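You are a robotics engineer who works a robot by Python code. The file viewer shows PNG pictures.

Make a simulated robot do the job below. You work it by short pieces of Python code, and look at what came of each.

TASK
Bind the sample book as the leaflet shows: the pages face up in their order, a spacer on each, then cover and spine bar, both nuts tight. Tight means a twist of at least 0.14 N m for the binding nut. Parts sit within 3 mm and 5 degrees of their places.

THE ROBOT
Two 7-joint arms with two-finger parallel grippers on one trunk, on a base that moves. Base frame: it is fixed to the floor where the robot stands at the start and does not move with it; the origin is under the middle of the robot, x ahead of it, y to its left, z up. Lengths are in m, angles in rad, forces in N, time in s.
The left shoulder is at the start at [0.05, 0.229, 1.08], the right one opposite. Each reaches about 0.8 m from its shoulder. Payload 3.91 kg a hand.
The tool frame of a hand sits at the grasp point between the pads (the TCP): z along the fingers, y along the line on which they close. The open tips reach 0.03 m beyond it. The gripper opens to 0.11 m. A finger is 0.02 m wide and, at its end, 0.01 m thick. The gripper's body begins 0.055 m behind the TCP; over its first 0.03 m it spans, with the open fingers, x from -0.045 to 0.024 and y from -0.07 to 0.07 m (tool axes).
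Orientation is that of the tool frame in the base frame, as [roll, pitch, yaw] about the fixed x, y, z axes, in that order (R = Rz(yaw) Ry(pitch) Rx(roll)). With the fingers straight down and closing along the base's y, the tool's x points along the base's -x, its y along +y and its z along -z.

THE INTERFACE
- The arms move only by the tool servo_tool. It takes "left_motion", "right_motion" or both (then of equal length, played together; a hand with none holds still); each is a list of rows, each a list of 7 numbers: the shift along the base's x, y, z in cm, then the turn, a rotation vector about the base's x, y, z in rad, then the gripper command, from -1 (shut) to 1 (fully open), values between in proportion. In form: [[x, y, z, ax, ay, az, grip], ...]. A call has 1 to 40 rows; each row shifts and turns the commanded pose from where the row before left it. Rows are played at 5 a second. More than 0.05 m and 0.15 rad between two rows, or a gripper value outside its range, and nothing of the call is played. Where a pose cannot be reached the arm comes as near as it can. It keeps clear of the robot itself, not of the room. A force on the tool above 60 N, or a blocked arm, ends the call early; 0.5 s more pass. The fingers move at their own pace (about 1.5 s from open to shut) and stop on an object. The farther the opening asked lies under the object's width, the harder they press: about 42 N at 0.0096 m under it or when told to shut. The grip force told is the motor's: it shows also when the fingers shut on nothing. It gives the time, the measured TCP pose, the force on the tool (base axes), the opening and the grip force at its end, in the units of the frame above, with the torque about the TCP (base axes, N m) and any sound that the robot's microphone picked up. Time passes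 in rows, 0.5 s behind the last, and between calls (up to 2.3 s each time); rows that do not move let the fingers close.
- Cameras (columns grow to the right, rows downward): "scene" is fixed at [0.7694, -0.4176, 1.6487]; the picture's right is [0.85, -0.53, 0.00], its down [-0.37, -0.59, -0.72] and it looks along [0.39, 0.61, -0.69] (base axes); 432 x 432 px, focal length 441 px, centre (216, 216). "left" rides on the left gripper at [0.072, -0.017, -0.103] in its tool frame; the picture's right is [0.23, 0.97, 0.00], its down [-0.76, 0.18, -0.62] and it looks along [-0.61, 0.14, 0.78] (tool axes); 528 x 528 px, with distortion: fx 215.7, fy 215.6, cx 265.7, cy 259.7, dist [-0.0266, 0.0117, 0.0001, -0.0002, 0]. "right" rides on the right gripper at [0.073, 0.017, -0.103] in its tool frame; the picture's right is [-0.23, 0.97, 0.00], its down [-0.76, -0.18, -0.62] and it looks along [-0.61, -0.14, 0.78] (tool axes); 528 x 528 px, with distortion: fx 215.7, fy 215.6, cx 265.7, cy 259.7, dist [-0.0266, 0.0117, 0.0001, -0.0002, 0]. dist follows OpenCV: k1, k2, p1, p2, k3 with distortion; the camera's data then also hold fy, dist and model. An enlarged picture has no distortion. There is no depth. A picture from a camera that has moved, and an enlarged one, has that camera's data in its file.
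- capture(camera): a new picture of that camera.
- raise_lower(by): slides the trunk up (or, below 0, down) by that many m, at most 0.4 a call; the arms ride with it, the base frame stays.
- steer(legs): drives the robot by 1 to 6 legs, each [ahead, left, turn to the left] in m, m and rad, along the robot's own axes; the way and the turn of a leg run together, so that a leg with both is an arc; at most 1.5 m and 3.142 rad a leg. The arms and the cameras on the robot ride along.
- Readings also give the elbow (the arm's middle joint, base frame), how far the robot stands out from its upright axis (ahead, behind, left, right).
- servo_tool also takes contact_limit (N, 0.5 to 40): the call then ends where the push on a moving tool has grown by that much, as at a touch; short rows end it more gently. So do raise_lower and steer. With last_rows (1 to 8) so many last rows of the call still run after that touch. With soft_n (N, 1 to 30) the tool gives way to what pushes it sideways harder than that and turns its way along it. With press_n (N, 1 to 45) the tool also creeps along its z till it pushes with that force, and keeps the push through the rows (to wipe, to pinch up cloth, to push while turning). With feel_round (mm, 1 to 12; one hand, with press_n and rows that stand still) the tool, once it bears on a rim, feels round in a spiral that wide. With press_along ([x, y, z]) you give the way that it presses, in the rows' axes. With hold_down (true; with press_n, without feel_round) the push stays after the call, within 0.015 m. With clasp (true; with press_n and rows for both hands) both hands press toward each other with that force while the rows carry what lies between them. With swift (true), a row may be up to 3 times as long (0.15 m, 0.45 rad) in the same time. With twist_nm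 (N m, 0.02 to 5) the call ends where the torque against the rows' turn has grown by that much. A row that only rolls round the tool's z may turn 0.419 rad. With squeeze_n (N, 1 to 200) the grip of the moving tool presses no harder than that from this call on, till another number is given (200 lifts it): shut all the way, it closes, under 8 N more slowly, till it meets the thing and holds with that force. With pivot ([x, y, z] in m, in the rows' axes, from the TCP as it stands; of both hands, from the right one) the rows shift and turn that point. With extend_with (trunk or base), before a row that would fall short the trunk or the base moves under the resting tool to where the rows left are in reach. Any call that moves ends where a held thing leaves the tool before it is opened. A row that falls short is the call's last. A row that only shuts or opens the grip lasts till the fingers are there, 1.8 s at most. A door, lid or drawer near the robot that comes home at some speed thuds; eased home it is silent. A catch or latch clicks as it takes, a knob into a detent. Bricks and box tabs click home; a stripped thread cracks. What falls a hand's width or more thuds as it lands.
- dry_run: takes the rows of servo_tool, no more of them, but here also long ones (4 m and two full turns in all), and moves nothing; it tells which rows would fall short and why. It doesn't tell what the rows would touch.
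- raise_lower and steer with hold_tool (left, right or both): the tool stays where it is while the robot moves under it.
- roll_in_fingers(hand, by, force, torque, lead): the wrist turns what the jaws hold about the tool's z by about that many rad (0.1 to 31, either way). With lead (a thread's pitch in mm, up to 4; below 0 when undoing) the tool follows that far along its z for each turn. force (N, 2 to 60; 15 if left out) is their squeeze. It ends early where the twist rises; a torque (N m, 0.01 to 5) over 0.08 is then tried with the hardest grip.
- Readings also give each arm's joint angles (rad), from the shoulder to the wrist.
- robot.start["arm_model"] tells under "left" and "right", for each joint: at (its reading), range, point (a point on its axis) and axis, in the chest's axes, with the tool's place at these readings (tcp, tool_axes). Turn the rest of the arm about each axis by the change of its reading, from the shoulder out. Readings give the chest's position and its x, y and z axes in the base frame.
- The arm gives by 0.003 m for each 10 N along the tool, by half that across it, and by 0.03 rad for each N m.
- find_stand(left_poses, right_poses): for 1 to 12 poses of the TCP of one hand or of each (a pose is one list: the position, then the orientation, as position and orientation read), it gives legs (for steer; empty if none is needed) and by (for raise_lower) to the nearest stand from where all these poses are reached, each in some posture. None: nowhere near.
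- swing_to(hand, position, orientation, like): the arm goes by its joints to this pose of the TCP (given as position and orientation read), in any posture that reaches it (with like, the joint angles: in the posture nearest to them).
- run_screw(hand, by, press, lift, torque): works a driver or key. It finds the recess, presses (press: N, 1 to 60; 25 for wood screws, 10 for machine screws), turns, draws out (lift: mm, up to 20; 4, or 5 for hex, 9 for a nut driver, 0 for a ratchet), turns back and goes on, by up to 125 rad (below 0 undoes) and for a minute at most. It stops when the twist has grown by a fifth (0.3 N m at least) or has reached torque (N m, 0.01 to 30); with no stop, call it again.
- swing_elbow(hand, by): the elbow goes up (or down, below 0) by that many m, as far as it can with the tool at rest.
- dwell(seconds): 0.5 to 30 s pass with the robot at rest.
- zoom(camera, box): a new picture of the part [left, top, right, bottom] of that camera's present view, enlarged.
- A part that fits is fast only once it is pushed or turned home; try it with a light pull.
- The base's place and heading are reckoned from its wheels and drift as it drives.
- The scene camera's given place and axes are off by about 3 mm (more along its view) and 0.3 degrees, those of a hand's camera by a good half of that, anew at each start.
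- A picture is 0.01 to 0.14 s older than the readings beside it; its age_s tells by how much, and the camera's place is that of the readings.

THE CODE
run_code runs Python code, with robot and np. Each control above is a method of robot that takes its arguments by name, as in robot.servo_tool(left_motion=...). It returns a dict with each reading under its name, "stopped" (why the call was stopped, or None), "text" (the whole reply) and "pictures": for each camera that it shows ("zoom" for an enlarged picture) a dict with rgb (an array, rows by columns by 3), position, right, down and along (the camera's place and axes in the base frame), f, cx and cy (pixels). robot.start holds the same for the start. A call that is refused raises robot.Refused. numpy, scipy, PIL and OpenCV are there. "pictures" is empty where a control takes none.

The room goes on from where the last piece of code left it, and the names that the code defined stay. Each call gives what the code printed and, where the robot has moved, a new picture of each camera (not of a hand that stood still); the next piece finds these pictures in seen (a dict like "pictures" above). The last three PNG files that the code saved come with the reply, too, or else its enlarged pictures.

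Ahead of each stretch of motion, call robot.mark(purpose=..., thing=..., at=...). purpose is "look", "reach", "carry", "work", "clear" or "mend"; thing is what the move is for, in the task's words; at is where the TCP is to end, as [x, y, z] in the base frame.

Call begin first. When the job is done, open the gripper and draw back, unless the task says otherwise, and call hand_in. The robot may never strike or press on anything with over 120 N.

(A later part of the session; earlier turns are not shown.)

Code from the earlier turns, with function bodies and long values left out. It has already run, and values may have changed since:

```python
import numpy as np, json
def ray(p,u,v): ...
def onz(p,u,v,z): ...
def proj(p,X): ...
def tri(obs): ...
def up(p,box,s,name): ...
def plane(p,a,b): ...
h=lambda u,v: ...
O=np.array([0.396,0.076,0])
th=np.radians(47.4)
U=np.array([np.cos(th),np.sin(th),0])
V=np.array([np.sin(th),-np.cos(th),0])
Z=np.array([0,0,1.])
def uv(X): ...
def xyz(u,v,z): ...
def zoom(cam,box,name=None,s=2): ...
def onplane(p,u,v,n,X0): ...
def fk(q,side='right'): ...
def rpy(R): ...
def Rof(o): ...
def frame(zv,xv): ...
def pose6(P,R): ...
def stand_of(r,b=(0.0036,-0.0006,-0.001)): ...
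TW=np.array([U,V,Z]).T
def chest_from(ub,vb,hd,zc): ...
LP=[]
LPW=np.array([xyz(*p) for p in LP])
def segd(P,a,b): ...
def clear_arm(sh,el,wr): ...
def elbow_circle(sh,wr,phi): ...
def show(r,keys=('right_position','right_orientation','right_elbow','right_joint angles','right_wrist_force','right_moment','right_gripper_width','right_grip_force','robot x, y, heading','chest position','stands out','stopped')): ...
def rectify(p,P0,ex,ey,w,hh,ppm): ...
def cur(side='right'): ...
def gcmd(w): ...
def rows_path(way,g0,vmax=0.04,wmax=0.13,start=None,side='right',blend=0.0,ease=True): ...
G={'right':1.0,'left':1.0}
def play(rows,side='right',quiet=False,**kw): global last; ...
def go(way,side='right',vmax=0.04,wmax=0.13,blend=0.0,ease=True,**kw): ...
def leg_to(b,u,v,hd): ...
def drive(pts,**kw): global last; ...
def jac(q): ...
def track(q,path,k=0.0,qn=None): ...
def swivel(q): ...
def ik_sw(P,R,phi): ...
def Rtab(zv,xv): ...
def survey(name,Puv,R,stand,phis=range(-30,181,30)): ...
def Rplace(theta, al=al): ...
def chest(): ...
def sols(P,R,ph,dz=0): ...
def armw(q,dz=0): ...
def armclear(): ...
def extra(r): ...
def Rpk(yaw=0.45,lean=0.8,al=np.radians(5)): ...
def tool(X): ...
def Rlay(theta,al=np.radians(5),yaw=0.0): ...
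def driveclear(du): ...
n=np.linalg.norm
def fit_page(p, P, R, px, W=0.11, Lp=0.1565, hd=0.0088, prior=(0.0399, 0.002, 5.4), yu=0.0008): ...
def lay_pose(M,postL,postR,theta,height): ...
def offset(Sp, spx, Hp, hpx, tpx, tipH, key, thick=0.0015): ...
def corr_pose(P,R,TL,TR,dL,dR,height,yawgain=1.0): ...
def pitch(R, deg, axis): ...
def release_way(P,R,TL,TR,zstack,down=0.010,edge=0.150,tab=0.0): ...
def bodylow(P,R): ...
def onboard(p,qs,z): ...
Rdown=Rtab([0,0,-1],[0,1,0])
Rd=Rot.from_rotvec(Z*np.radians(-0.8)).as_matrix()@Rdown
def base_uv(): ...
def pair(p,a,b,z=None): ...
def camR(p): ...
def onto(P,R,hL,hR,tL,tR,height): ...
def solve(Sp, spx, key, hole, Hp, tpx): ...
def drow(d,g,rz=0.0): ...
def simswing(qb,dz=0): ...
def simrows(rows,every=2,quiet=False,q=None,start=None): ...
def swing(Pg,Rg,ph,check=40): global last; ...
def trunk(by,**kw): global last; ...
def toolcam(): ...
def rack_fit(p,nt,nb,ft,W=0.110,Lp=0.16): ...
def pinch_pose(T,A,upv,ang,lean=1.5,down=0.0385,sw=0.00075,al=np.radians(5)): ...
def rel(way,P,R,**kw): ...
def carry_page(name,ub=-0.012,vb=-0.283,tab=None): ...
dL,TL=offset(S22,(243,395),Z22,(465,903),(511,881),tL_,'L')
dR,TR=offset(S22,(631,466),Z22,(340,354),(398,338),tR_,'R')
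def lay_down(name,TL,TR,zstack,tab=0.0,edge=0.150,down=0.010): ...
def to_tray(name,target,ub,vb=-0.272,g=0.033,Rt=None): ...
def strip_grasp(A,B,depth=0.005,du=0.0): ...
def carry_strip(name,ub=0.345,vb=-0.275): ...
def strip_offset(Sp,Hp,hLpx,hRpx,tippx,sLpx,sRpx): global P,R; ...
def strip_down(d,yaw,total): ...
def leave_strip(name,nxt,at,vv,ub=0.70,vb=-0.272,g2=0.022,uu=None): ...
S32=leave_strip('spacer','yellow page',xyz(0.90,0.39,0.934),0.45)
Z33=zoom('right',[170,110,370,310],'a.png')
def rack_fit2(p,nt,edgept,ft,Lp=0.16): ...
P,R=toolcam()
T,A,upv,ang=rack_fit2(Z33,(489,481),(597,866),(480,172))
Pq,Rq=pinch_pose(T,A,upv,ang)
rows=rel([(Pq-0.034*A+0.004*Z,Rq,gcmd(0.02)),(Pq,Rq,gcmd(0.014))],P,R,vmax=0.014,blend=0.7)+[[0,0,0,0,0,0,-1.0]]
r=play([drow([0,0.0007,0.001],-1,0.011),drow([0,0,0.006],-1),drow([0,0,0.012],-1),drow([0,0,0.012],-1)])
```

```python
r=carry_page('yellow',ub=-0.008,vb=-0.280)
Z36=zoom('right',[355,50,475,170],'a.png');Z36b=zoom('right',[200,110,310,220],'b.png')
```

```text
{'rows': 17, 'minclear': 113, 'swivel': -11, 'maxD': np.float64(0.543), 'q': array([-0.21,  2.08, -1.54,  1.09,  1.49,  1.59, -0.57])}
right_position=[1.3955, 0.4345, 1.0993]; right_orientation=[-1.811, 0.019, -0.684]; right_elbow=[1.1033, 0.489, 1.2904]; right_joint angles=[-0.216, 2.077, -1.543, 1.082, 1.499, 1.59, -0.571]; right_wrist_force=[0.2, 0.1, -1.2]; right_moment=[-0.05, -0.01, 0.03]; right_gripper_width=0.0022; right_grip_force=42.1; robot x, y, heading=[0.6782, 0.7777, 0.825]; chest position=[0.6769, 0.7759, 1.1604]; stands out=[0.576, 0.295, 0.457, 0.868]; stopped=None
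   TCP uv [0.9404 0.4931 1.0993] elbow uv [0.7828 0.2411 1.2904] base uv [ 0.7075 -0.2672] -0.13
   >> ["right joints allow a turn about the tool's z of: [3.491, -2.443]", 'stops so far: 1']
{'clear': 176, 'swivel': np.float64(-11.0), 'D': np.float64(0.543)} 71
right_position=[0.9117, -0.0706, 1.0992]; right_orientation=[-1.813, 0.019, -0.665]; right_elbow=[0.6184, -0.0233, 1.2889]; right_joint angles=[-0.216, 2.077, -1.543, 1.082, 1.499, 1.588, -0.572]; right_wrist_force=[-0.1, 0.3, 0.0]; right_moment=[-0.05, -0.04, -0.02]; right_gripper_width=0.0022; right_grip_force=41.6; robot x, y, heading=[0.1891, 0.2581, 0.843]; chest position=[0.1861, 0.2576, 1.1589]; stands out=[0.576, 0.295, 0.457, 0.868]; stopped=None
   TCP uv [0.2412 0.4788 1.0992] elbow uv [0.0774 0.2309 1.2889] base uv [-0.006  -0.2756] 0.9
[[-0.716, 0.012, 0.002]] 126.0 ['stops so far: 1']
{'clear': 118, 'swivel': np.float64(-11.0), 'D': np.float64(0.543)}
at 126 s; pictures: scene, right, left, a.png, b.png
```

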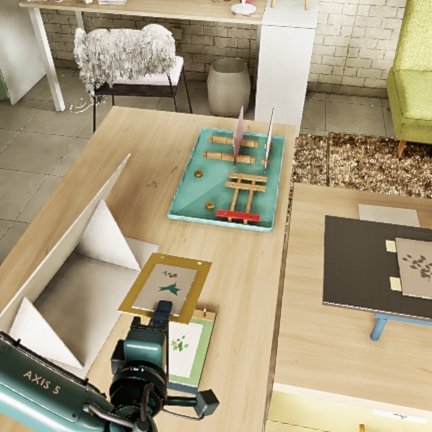

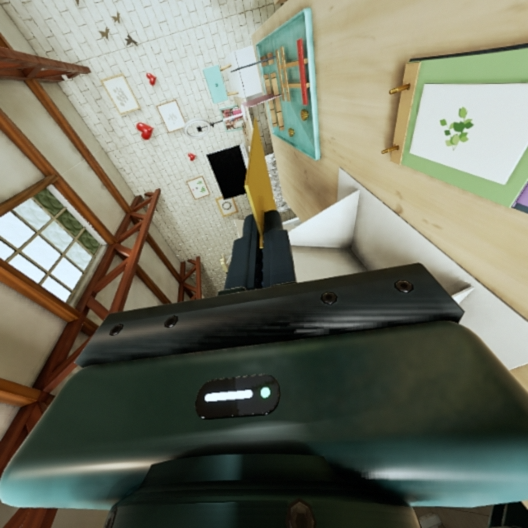

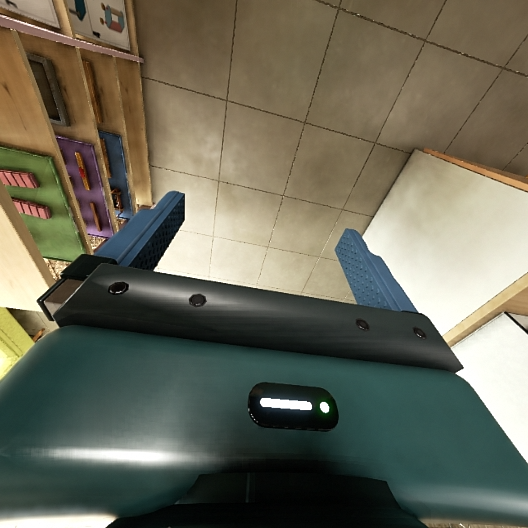

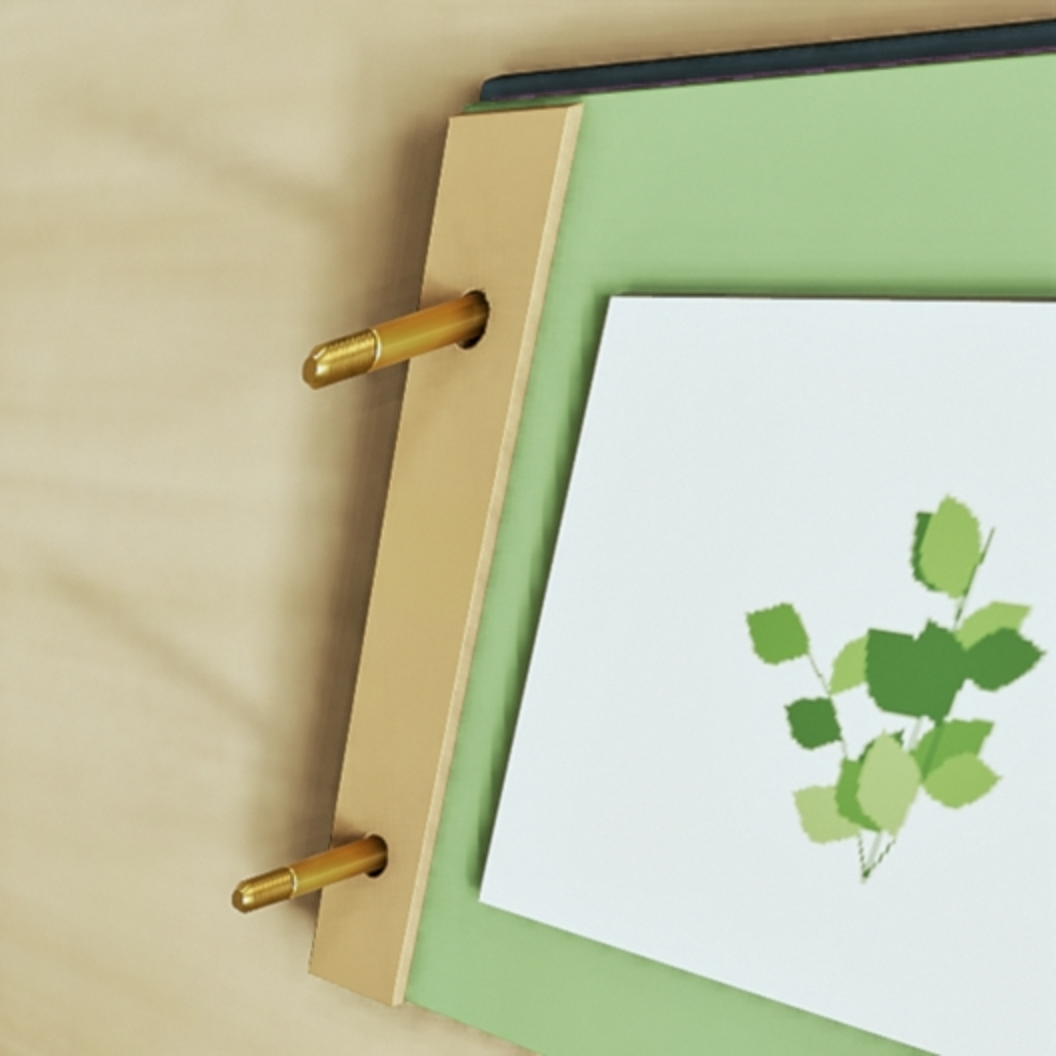

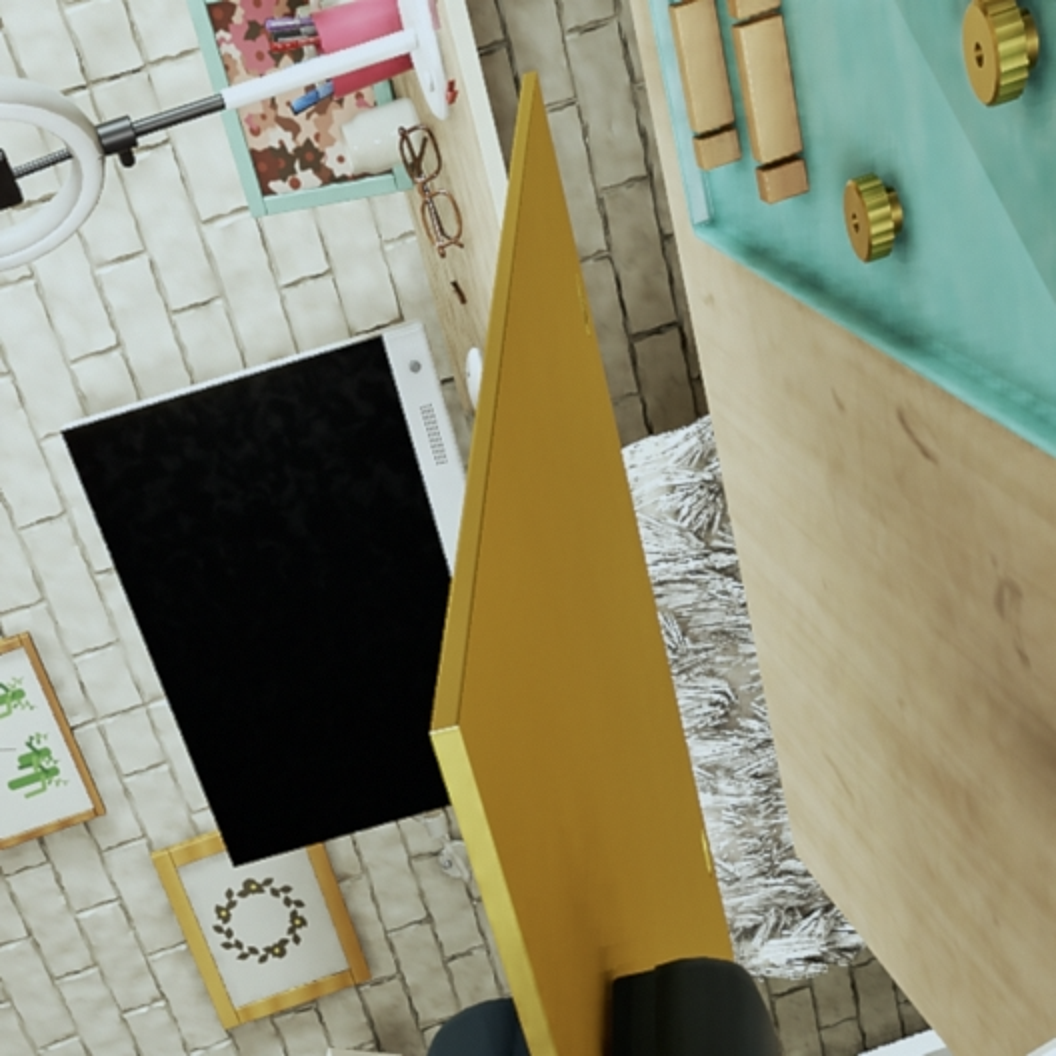

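```python
P,R=toolcam()
TS={'L':onz(S32,*h(271,412),0.8905),'R':onz(S32,*h(656,483),0.8905)};print(uv(TS['L']),uv(TS['R']))
M=fit_page(Z36b,P,R,[(457,727),(537,73),(582,303),(707,851)],Lp=0.16,hd=0.009,prior=(0.038,0.003,5.0),yu=0.0012);print(M[2:].round(4))
tL,tR=pair(Z36,(240,898),(311,370),z=0.893)
bias=0.003*U-0.0008*V
Ph,Rh=lay_pose(M,tL+bias,tR+bias,14,0.007)
rows=rel([(Ph,Rh,-1)],P,R,vmax=0.03);print(simrows(rows,quiet=True))
r=play(rows);print(armclear())
S37=zoom('scene',[152,268,224,340],'a.png');Z37=zoom('right',[225,105,335,215],'b.png')
```

```text
[0.3976 0.4256 0.8905] [0.3952 0.4936 0.8905]
fit [0.0383 0.0013 0.0902 0.0007 0.0131 0.0019] res [ 0.  -0.1 -0.4 -0.7  0.7  1.4 -0.3 -0.7  0.2 -1.1  0.3 -0.5  0.7  0.1]
[[ 0.031   0.0027  0.1536]
 [-0.0368  0.0028  0.1597]]
L [0.4151 0.4326 0.893 ] R [0.415  0.5006 0.893 ] yaw -0.1 len 0.068
{'rows': 7, 'minclear': 42, 'swivel': 4, 'maxD': np.float64(0.577), 'q': array([-0.27,  1.66, -1.23,  0.81,  1.31,  1.41, -0.68])}
right_position=[0.9302, -0.0556, 0.9374]; right_orientation=[-1.804, 0.02, -0.66]; right_elbow=[0.6268, -0.061, 1.1661]; right_joint angles=[-0.213, 1.658, -1.274, 0.819, 1.302, 1.398, -0.693]; right_wrist_force=[-0.8, -0.9, -0.5]; right_moment=[0.0, -0.02, -0.01]; right_gripper_width=0.0022; right_grip_force=42.0; robot x, y, heading=[0.1888, 0.2579, 0.843]; chest position=[0.1856, 0.2573, 1.1589]; stands out=[0.576, 0.295, 0.457, 0.87]; stopped=None
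   TCP uv [0.2647 0.4823 0.9374] elbow uv [0.0554 0.2626 1.1661] base uv [-0.0064 -0.2756] 0.9
   >> ["right joints allow a turn about the tool's z of: [3.665, -2.269]", 'stops so far: 1']
{'clear': 44, 'swivel': np.float64(5.0), 'D': np.float64(0.575)}
at 128 s; pictures: scene, right, a.png, b.png
```

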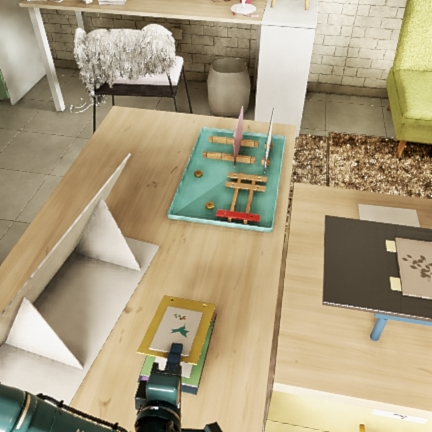

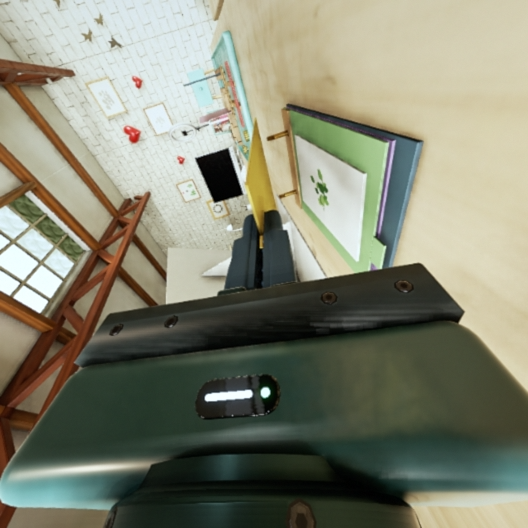

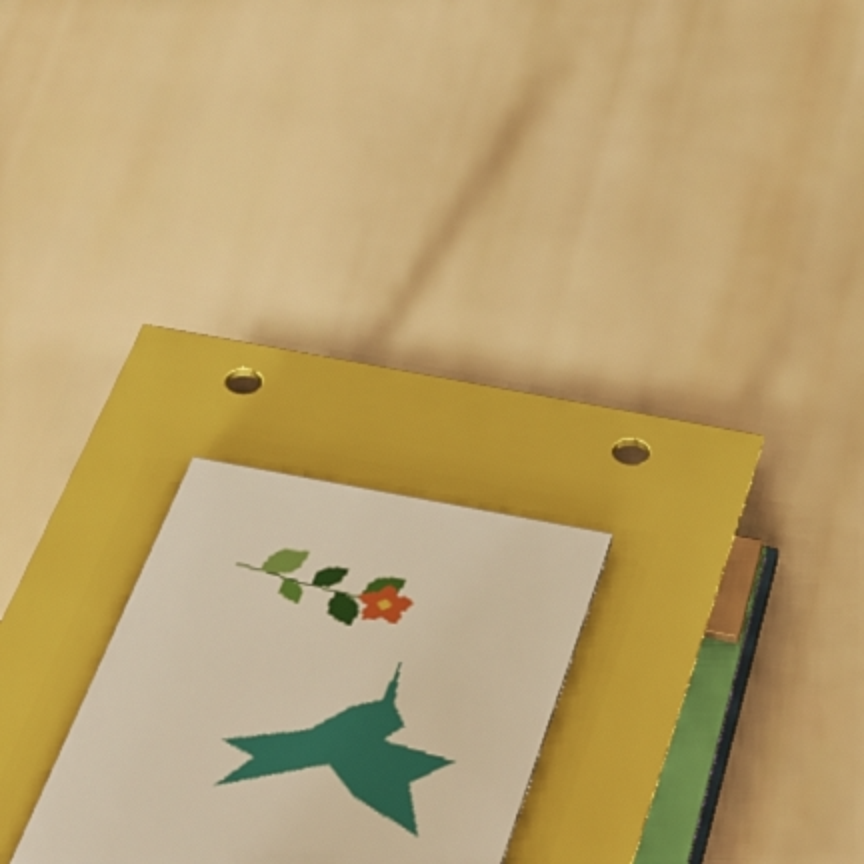

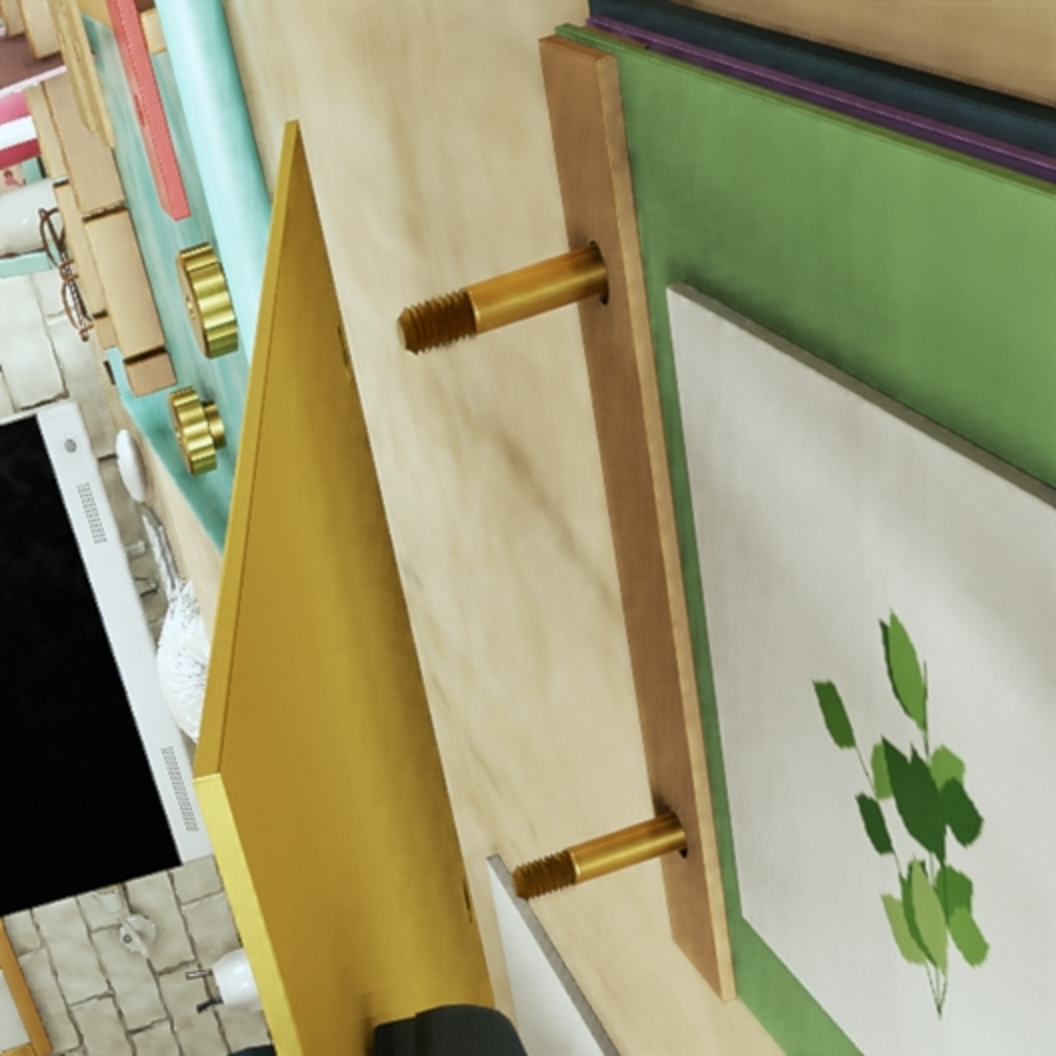

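```python
def page_engage(Zh,tl,tr,Zl,tl2,tr2,hl,hr,Sp,sl,sr,thick=0.0015,depth=0.006):
    global P,R,TL,TR
    P,R=toolcam()
    tR_,e1=tri([(Zh,*h(*tr)),(Zl,*h(*tr2))]);tL_,e2=tri([(Zh,*h(*tl)),(Zl,*h(*tl2))]);print(uv(tL_),uv(tR_),e1,e2)
    dL,TL=offset(Sp,sl,Zl,hl,tl2,tL_,'L',thick);dR,TR=offset(Sp,sr,Zl,hr,tr2,tR_,'R',thick)
    assert n(dL[:2])<0.005 and n((dL-dR)[:2])<0.0015
    P1,R1=corr_pose(P,R,TL,TR,dL,dR,0.003,0.5)
    return rel([(P1,R1,-1)],P,R,vmax=0.003,ease=False)+[[0,0,-(0.003+depth)/3*100,0,0,0,-1]]*3
rows=page_engage(Z36,(240,898),(311,370),Z37,(514,883),(401,332),(468,899),(344,351),S37,(244,379),(631,450))
r=play(rows,contact_limit=4);print(armclear())
S38=zoom('scene',[152,268,224,340],'a.png')
```

```text
[0.415  0.4321 0.8928] [0.4154 0.5    0.8926] [array([0.2, 2.1]), array([-0.7, -2.6])] [array([0.5, 1.5]), array([-0.7, -1.8])]
L hole-tip (u,v,z) mm [ 1.07 -0.41  6.41] res [-0.17  0.05 -0.08 -0.16]
R hole-tip (u,v,z) mm [ 1.04 -0.25  6.57] res [-0.03  0.   -0.01 -0.02]
yaw corr 0.01
right_position=[0.9293, -0.0551, 0.9253]; right_orientation=[-1.804, 0.02, -0.66]; right_elbow=[0.6249, -0.0628, 1.1549]; right_joint angles=[-0.204, 1.616, -1.257, 0.778, 1.274, 1.389, -0.688]; right_wrist_force=[-0.3, -0.2, -0.4]; right_moment=[-0.03, 0.06, -0.03]; right_gripper_width=0.0022; right_grip_force=42.0; robot x, y, heading=[0.1888, 0.2579, 0.843]; chest position=[0.1856, 0.2572, 1.1589]; stands out=[0.576, 0.295, 0.457, 0.87]; stopped=None
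   TCP uv [0.2645 0.4813 0.9253] elbow uv [0.0528 0.2624 1.1549] base uv [-0.0064 -0.2756] 0.9
   >> ["right joints allow a turn about the tool's z of: [3.665, -2.269]", 'stops so far: 1']
{'clear': 42, 'swivel': np.float64(6.7), 'D': np.float64(0.58)}
at 129 s; pictures: scene, right, a.png
```

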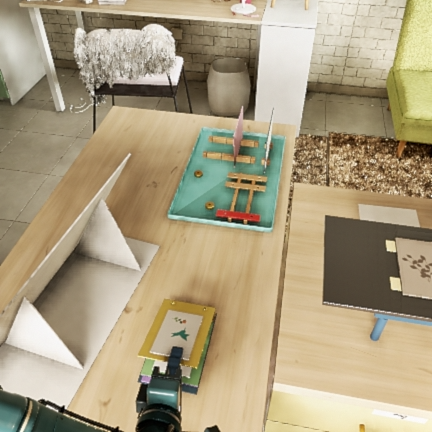

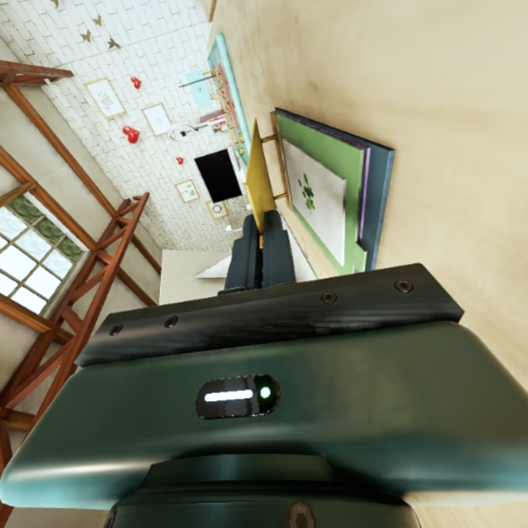

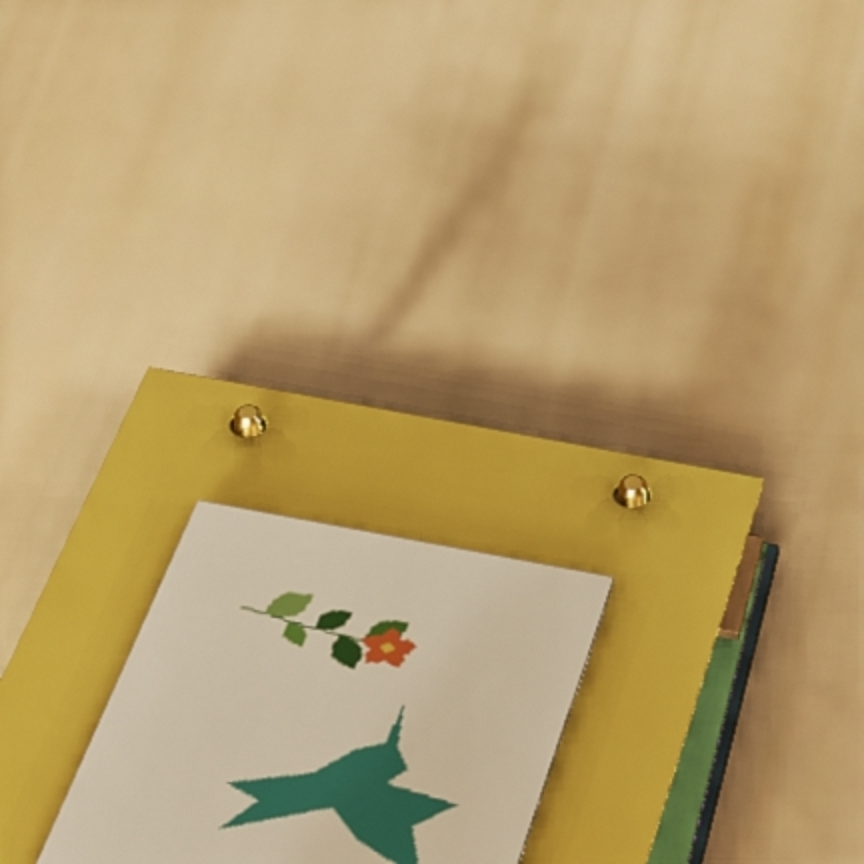

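```python
r=lay_down('yellow page',TL,TR,0.8668,tab=0.010)
S39=zoom('scene',[120,285,240,405],'a.png')
```

```text
[([0.264, 0.481, 0.915], 0.8672), ([0.246, 0.481, 0.905], 0.8795), ([0.221, 0.482, 0.907], 0.881)] {'rows': 15, 'minclear': 41, 'swivel': -5, 'maxD': np.float64(0.583), 'q': array([-0.28,  1.73, -1.37,  0.88,  1.19,  1.31, -0.64])}
right_position=[0.9313, -0.0552, 0.9162]; right_orientation=[-1.804, 0.02, -0.66]; right_elbow=[0.6233, -0.0616, 1.1415]; right_joint angles=[-0.194, 1.581, -1.244, 0.742, 1.248, 1.384, -0.682]; right_wrist_force=[0.3, 0.1, 0.3]; right_moment=[0.03, 0.02, -0.01]; right_gripper_width=0.0022; right_grip_force=41.8; robot x, y, heading=[0.1888, 0.2579, 0.843]; chest position=[0.1857, 0.2572, 1.1589]; stands out=[0.576, 0.295, 0.457, 0.871]; stopped=None
   TCP uv [0.2658 0.4828 0.9162] elbow uv [0.0526 0.2605 1.1415] base uv [-0.0064 -0.2756] 0.9
   >> ["right joints allow a turn about the tool's z of: [3.665, -2.269]", 'stops so far: 1']
right_position=[0.9013, -0.0873, 0.9069]; right_orientation=[-2.105, 0.044, -0.668]; right_elbow=[0.6304, -0.0564, 1.1858]; right_joint angles=[-0.271, 1.73, -1.363, 0.88, 1.176, 1.302, -0.639]; right_wrist_force=[0.6, -0.2, -0.1]; right_moment=[0.02, 0.0, 0.01]; right_gripper_width=0.0185; right_grip_force=0.0; robot x, y, heading=[0.1888, 0.2579, 0.843]; chest position=[0.1856, 0.2573, 1.1589]; stands out=[0.576, 0.295, 0.457, 0.871]; stopped=None
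   TCP uv [0.2218 0.4825 0.9069] elbow uv [0.0612 0.2622 1.1858] base uv [-0.0064 -0.2756] 0.9
   >> ["right joints allow a turn about the tool's z of: [3.665, -2.269]", 'stops so far: 1']
{'clear': 50, 'swivel': np.float64(-3.9), 'D': np.float64(0.569)}
at 133 s; pictures: scene, right, a.png
```

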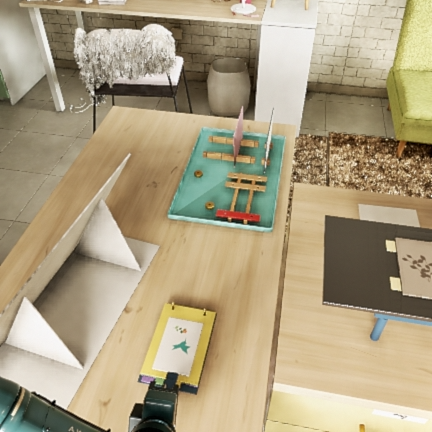

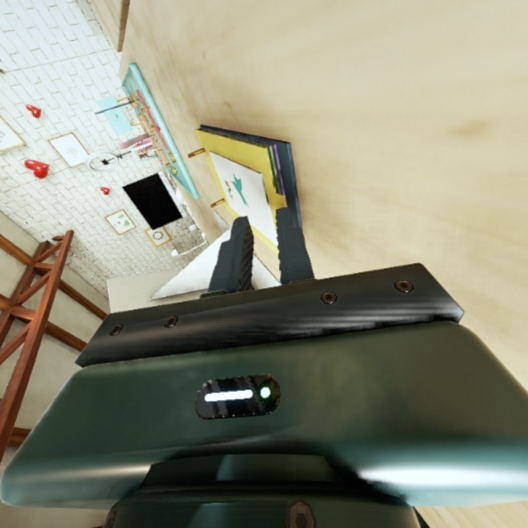

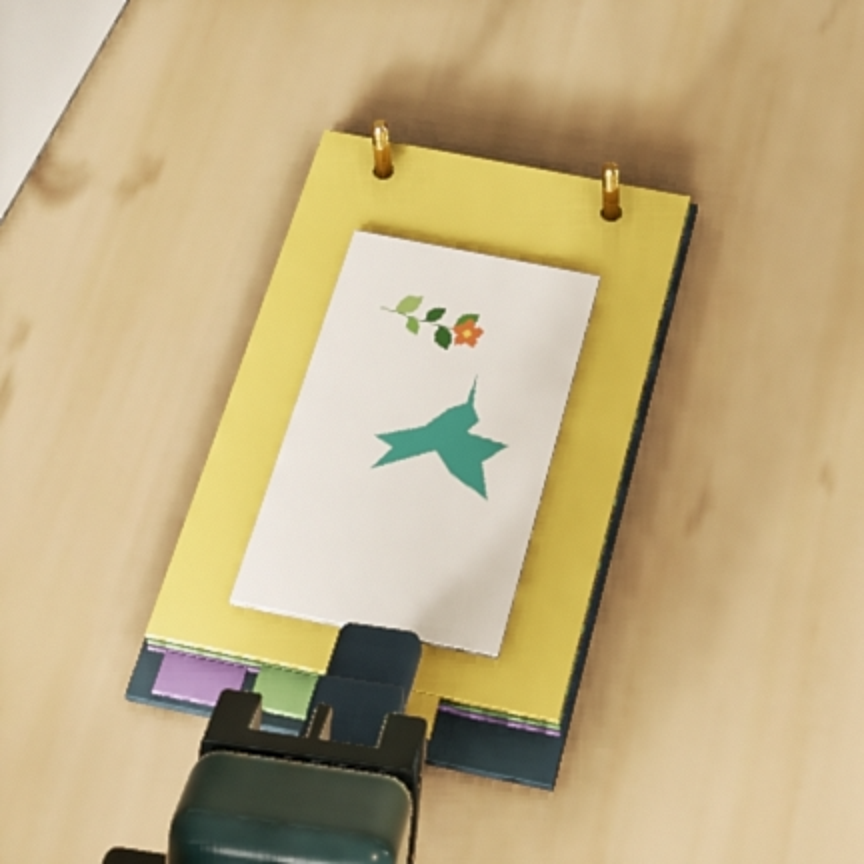

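```python
r=to_tray('spacer',(0.826,0.521,0.975),0.735,vb=-0.274,g=0.030,Rt=Rdown)
Z40=zoom('right',[195,105,335,245],'a.png')
```

```text
{'rows': 9, 'minclear': 57, 'swivel': -40, 'maxD': np.float64(0.57), 'q': array([-0.76,  2.04, -1.49,  0.87,  0.74,  1.25, -0.22])}
right_position=[0.8344, -0.2119, 0.9736]; right_orientation=[3.14, 0.003, -0.743]; right_elbow=[0.6663, 0.0219, 1.2487]; right_joint angles=[-0.799, 2.053, -1.487, 0.885, 0.771, 1.248, -0.236]; right_wrist_force=[-0.5, -0.5, -1.4]; right_moment=[-0.01, 0.01, -0.01]; right_gripper_width=0.0298; right_grip_force=0.0; robot x, y, heading=[0.1888, 0.2579, 0.843]; chest position=[0.1856, 0.2572, 1.1585]; stands out=[0.576, 0.295, 0.457, 0.897]; stopped=None
   TCP uv [0.0848 0.5176 0.9736] elbow uv [0.1431 0.2356 1.2487] base uv [-0.0064 -0.2756] 0.9
   >> ["right joints allow a turn about the tool's z of: [3.316, -3.142]", 'stops so far: 1']
{'clear': 58, 'swivel': np.float64(-41.5), 'D': np.float64(0.568)} 53
right_position=[1.323, 0.3081, 0.9751]; right_orientation=[3.14, 0.003, -0.765]; right_elbow=[1.1557, 0.5417, 1.2443]; right_joint angles=[-0.799, 2.053, -1.487, 0.887, 0.771, 1.248, -0.236]; right_wrist_force=[0.0, 0.2, -0.5]; right_moment=[-0.01, -0.01, -0.03]; right_gripper_width=0.0298; right_grip_force=0.0; robot x, y, heading=[0.6856, 0.7898, 0.817]; chest position=[0.6861, 0.7902, 1.1602]; stands out=[0.576, 0.295, 0.457, 0.897]; stopped=None
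   TCP uv [0.7983 0.5253 0.9751] elbow uv [0.857  0.244  1.2443] base uv [ 0.7214 -0.27  ] -0.59
[[0.741, -0.007, -0.016]] 139.7 ['stops so far: 1']
{'clear': 225, 'swivel': np.float64(-41.5), 'D': np.float64(0.568)}
at 140 s; pictures: scene, right, left, a.png
```

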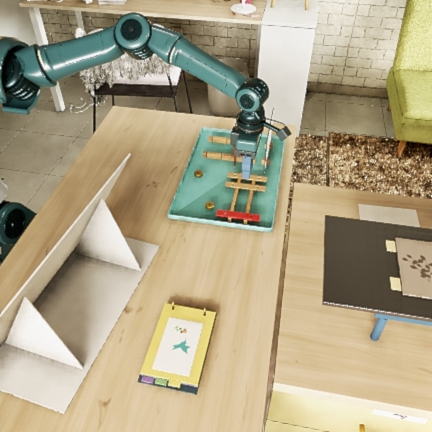

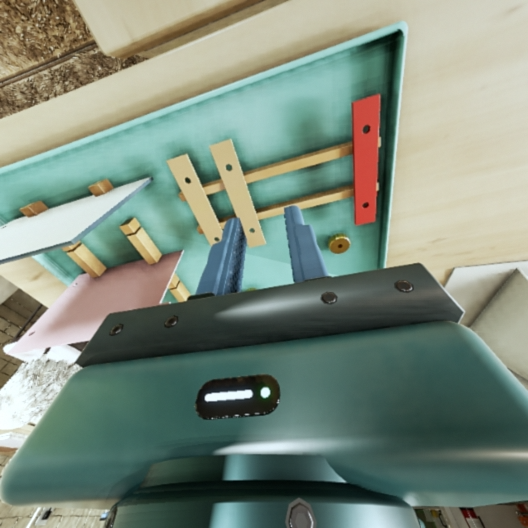

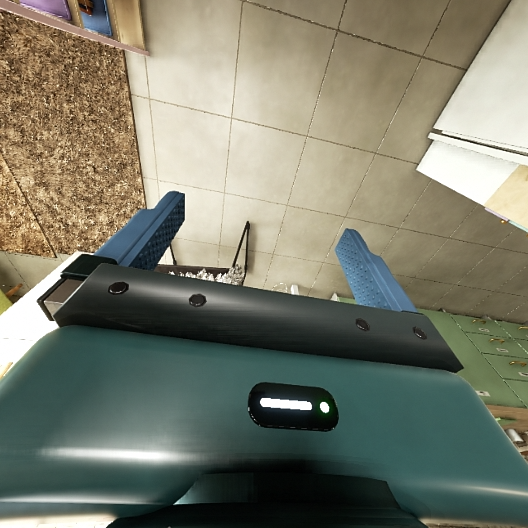

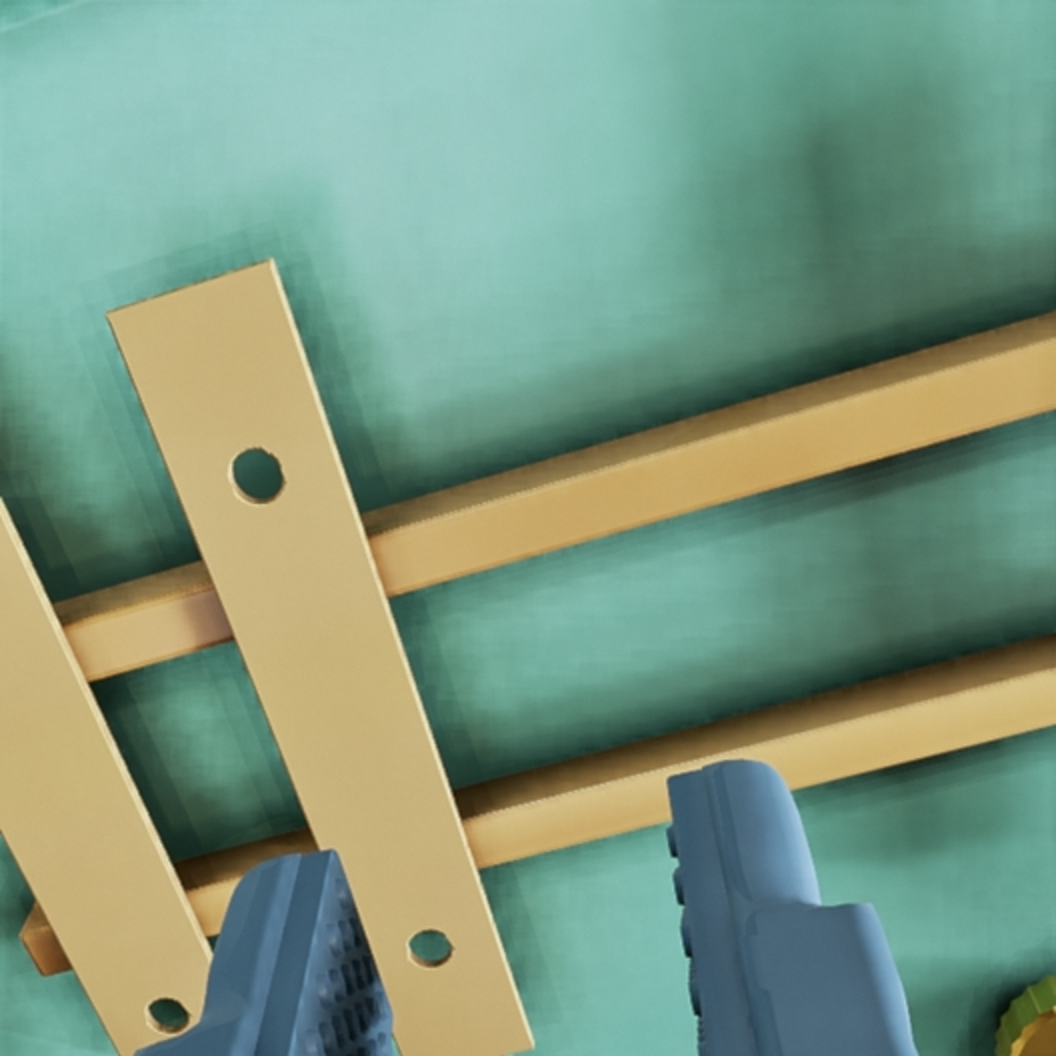

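```python
def pick_strip(name,sL,sR,depth=0.005,sq=15,du=0.0):
    P,R=toolcam();Pg,Rg=strip_grasp(sL,sR,depth=depth,du=du);g=G['right']
    robot.mark(purpose='reach',thing=name,at=Pg.tolist())
    rows=rel([(Pg+0.035*Z,Rg,g),(Pg+0.012*Z,Rg,g)],P,R,vmax=0.02,blend=0.7)+[drow([0,0,-0.006],g),drow([0,0,-0.004],g),drow([0,0,-0.002],g)]
    print(uv(Pg),simrows(rows,quiet=True));r=play(rows);assert not r['stopped'];return r
sL,sR=pair(Z40,(431,947),(257,476));print(uv(onz(Z40,*h(167,1015),sL[2])))
r=pick_strip('spacer',sL,sR)
Z41=zoom('right',[190,125,350,285],'a.png')
```

```text
L [0.8248 0.4827 0.8729] R [0.8262 0.5508 0.8729] yaw 1.14 len 0.0681
[0.8667 0.4814 0.8729]
[0.8255 0.5168 0.9004] {'rows': 8, 'minclear': 228, 'swivel': -35, 'maxD': np.float64(0.566), 'q': array([-0.96,  2.02, -1.2 ,  0.92,  0.71,  1.08, -0.23])}
right_position=[1.3355, 0.3315, 0.8998]; right_orientation=[3.139, 0.002, -0.721]; right_elbow=[1.1574, 0.5356, 1.2248]; right_joint angles=[-0.852, 1.986, -1.19, 0.906, 0.574, 1.051, -0.169]; right_wrist_force=[0.5, -0.1, 0.0]; right_moment=[-0.02, -0.01, -0.02]; right_gripper_width=0.0298; right_grip_force=0.1; robot x, y, heading=[0.6859, 0.7901, 0.817]; chest position=[0.686, 0.7908, 1.1602]; stands out=[0.576, 0.295, 0.457, 0.889]; stopped=None
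   TCP uv [0.824  0.5186 0.8998] elbow uv [0.8537 0.2494 1.2248] base uv [ 0.7219 -0.27  ] -0.59
   >> ["right joints allow a turn about the tool's z of: [3.316, -3.142]", 'stops so far: 1']
at 142 s; pictures: scene, right, a.png
```

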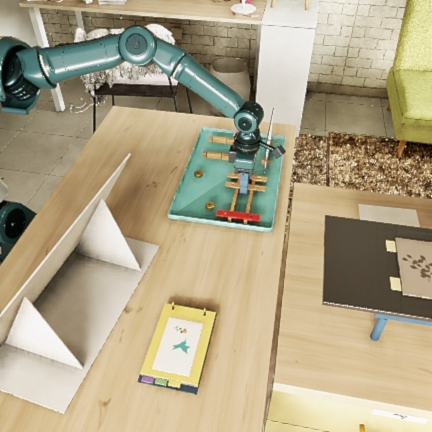

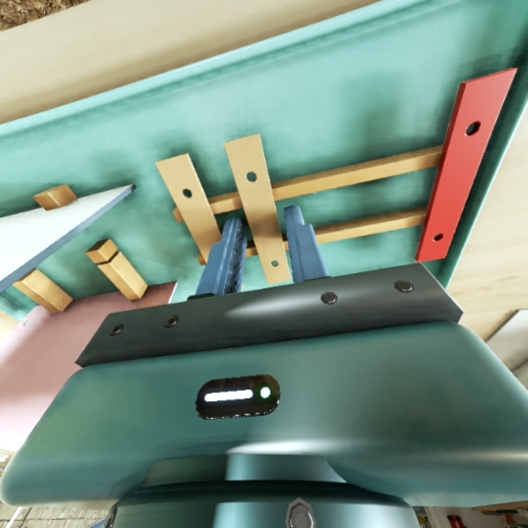

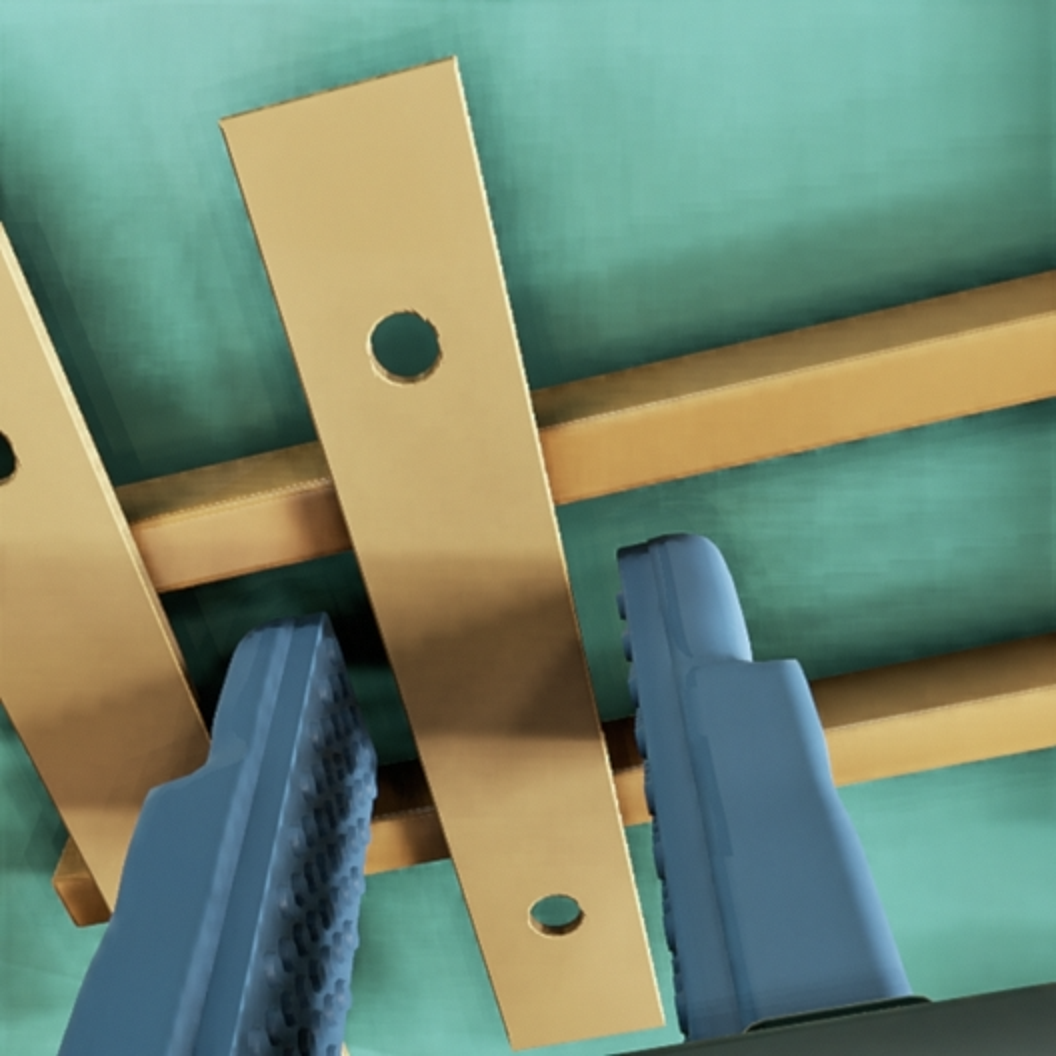

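```python
r=play([[0,0,0,0,0,0,-1.0]],squeeze_n=15)
def reanchor(X,nom,yaw_meas,yaw_nom):
    global O,U,V,TW,th,LPW,Rdown,Rd
    th=th+np.radians(yaw_meas-yaw_nom);U=np.array([np.cos(th),np.sin(th),0]);V=np.array([np.sin(th),-np.cos(th),0]);TW=np.array([U,V,Z]).T
    O=np.array([X[0],X[1],0])-nom[0]*U-nom[1]*V;LPW=np.array([xyz(*p) for p in LP]);Rdown=Rtab([0,0,-1],[0,1,0]);Rd=Rdown
    print('frame',O.round(4),np.degrees(th).round(2),'base',base_uv())
reanchor((sL+sR)/2,(0.812,0.5245),1.14,-0.15)
r=carry_strip('spacer',ub=0.335,vb=-0.275)
Z42=zoom('right',[200,80,410,290],'a.png');S42=zoom('scene',[150,250,222,322],'b.png')
```

```text
right_position=[1.3358, 0.332, 0.8999]; right_orientation=[3.139, 0.002, -0.721]; right_elbow=[1.1617, 0.5372, 1.2263]; right_joint angles=[-0.853, 1.986, -1.189, 0.906, 0.572, 1.051, -0.168]; right_wrist_force=[-0.7, 0.1, 0.2]; right_moment=[-0.04, 0.0, 0.0]; right_gripper_width=0.0193; right_grip_force=12.8; robot x, y, heading=[0.6859, 0.7901, 0.817]; chest position=[0.686, 0.7909, 1.1602]; stands out=[0.576, 0.295, 0.457, 0.889]; stopped=None
   TCP uv [0.8246 0.5185 0.8999] elbow uv [0.8578 0.2515 1.2263] base uv [ 0.7219 -0.27  ] -0.59
   >> ["right joints allow a turn about the tool's z of: [3.316, -3.142]", 'stops so far: 1']
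frame [0.4051 0.0702 0.    ] 48.69 base [ 0.7261 -0.2644]
{'rows': 5, 'minclear': 218, 'swivel': -31, 'maxD': np.float64(0.565), 'q': array([-0.71,  2.31, -1.34,  1.28,  0.64,  1.03, -0.2 ])}
right_position=[1.3191, 0.3929, 0.9775]; right_orientation=[3.141, -0.004, -0.737]; right_elbow=[1.1514, 0.5977, 1.3097]; right_joint angles=[-0.688, 2.316, -1.346, 1.283, 0.613, 1.021, -0.19]; right_wrist_force=[-0.2, -0.2, -0.3]; right_moment=[0.02, -0.02, 0.04]; right_gripper_width=0.0193; right_grip_force=12.5; robot x, y, heading=[0.6859, 0.7901, 0.817]; chest position=[0.686, 0.7909, 1.1602]; stands out=[0.576, 0.295, 0.457, 0.834]; stopped=None
   TCP uv [0.8458 0.4735 0.9775] elbow uv [0.8889 0.2123 1.3097] base uv [ 0.7261 -0.2644] -1.88
   >> ["right joints allow a turn about the tool's z of: [3.316, -3.665]", 'stops so far: 1']
{'clear': 257, 'swivel': np.float64(-29.5), 'D': np.float64(0.513)} 74
right_position=[1.0634, 0.1242, 0.9783]; right_orientation=[-3.139, -0.001, -0.719]; right_elbow=[0.8888, 0.3229, 1.3095]; right_joint angles=[-0.682, 2.313, -1.349, 1.281, 0.614, 1.026, -0.185]; right_wrist_force=[-0.7, 0.2, 0.2]; right_moment=[-0.02, -0.01, -0.02]; right_gripper_width=0.0193; right_grip_force=12.6; robot x, y, heading=[0.4175, 0.505, 0.845]; chest position=[0.4204, 0.5051, 1.1607]; stands out=[0.576, 0.295, 0.457, 0.835]; stopped=None
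   TCP uv [0.4751 0.4588 0.9783] elbow uv [0.5091 0.1965 1.3095] base uv [ 0.3348 -0.2778] -0.28
[[-0.391, 0.004, 0.033]] 147.2 ['stops so far: 1']
{'clear': 74, 'swivel': np.float64(-29.3), 'D': np.float64(0.513)}
at 147 s; pictures: scene, right, left, a.png, b.png
```

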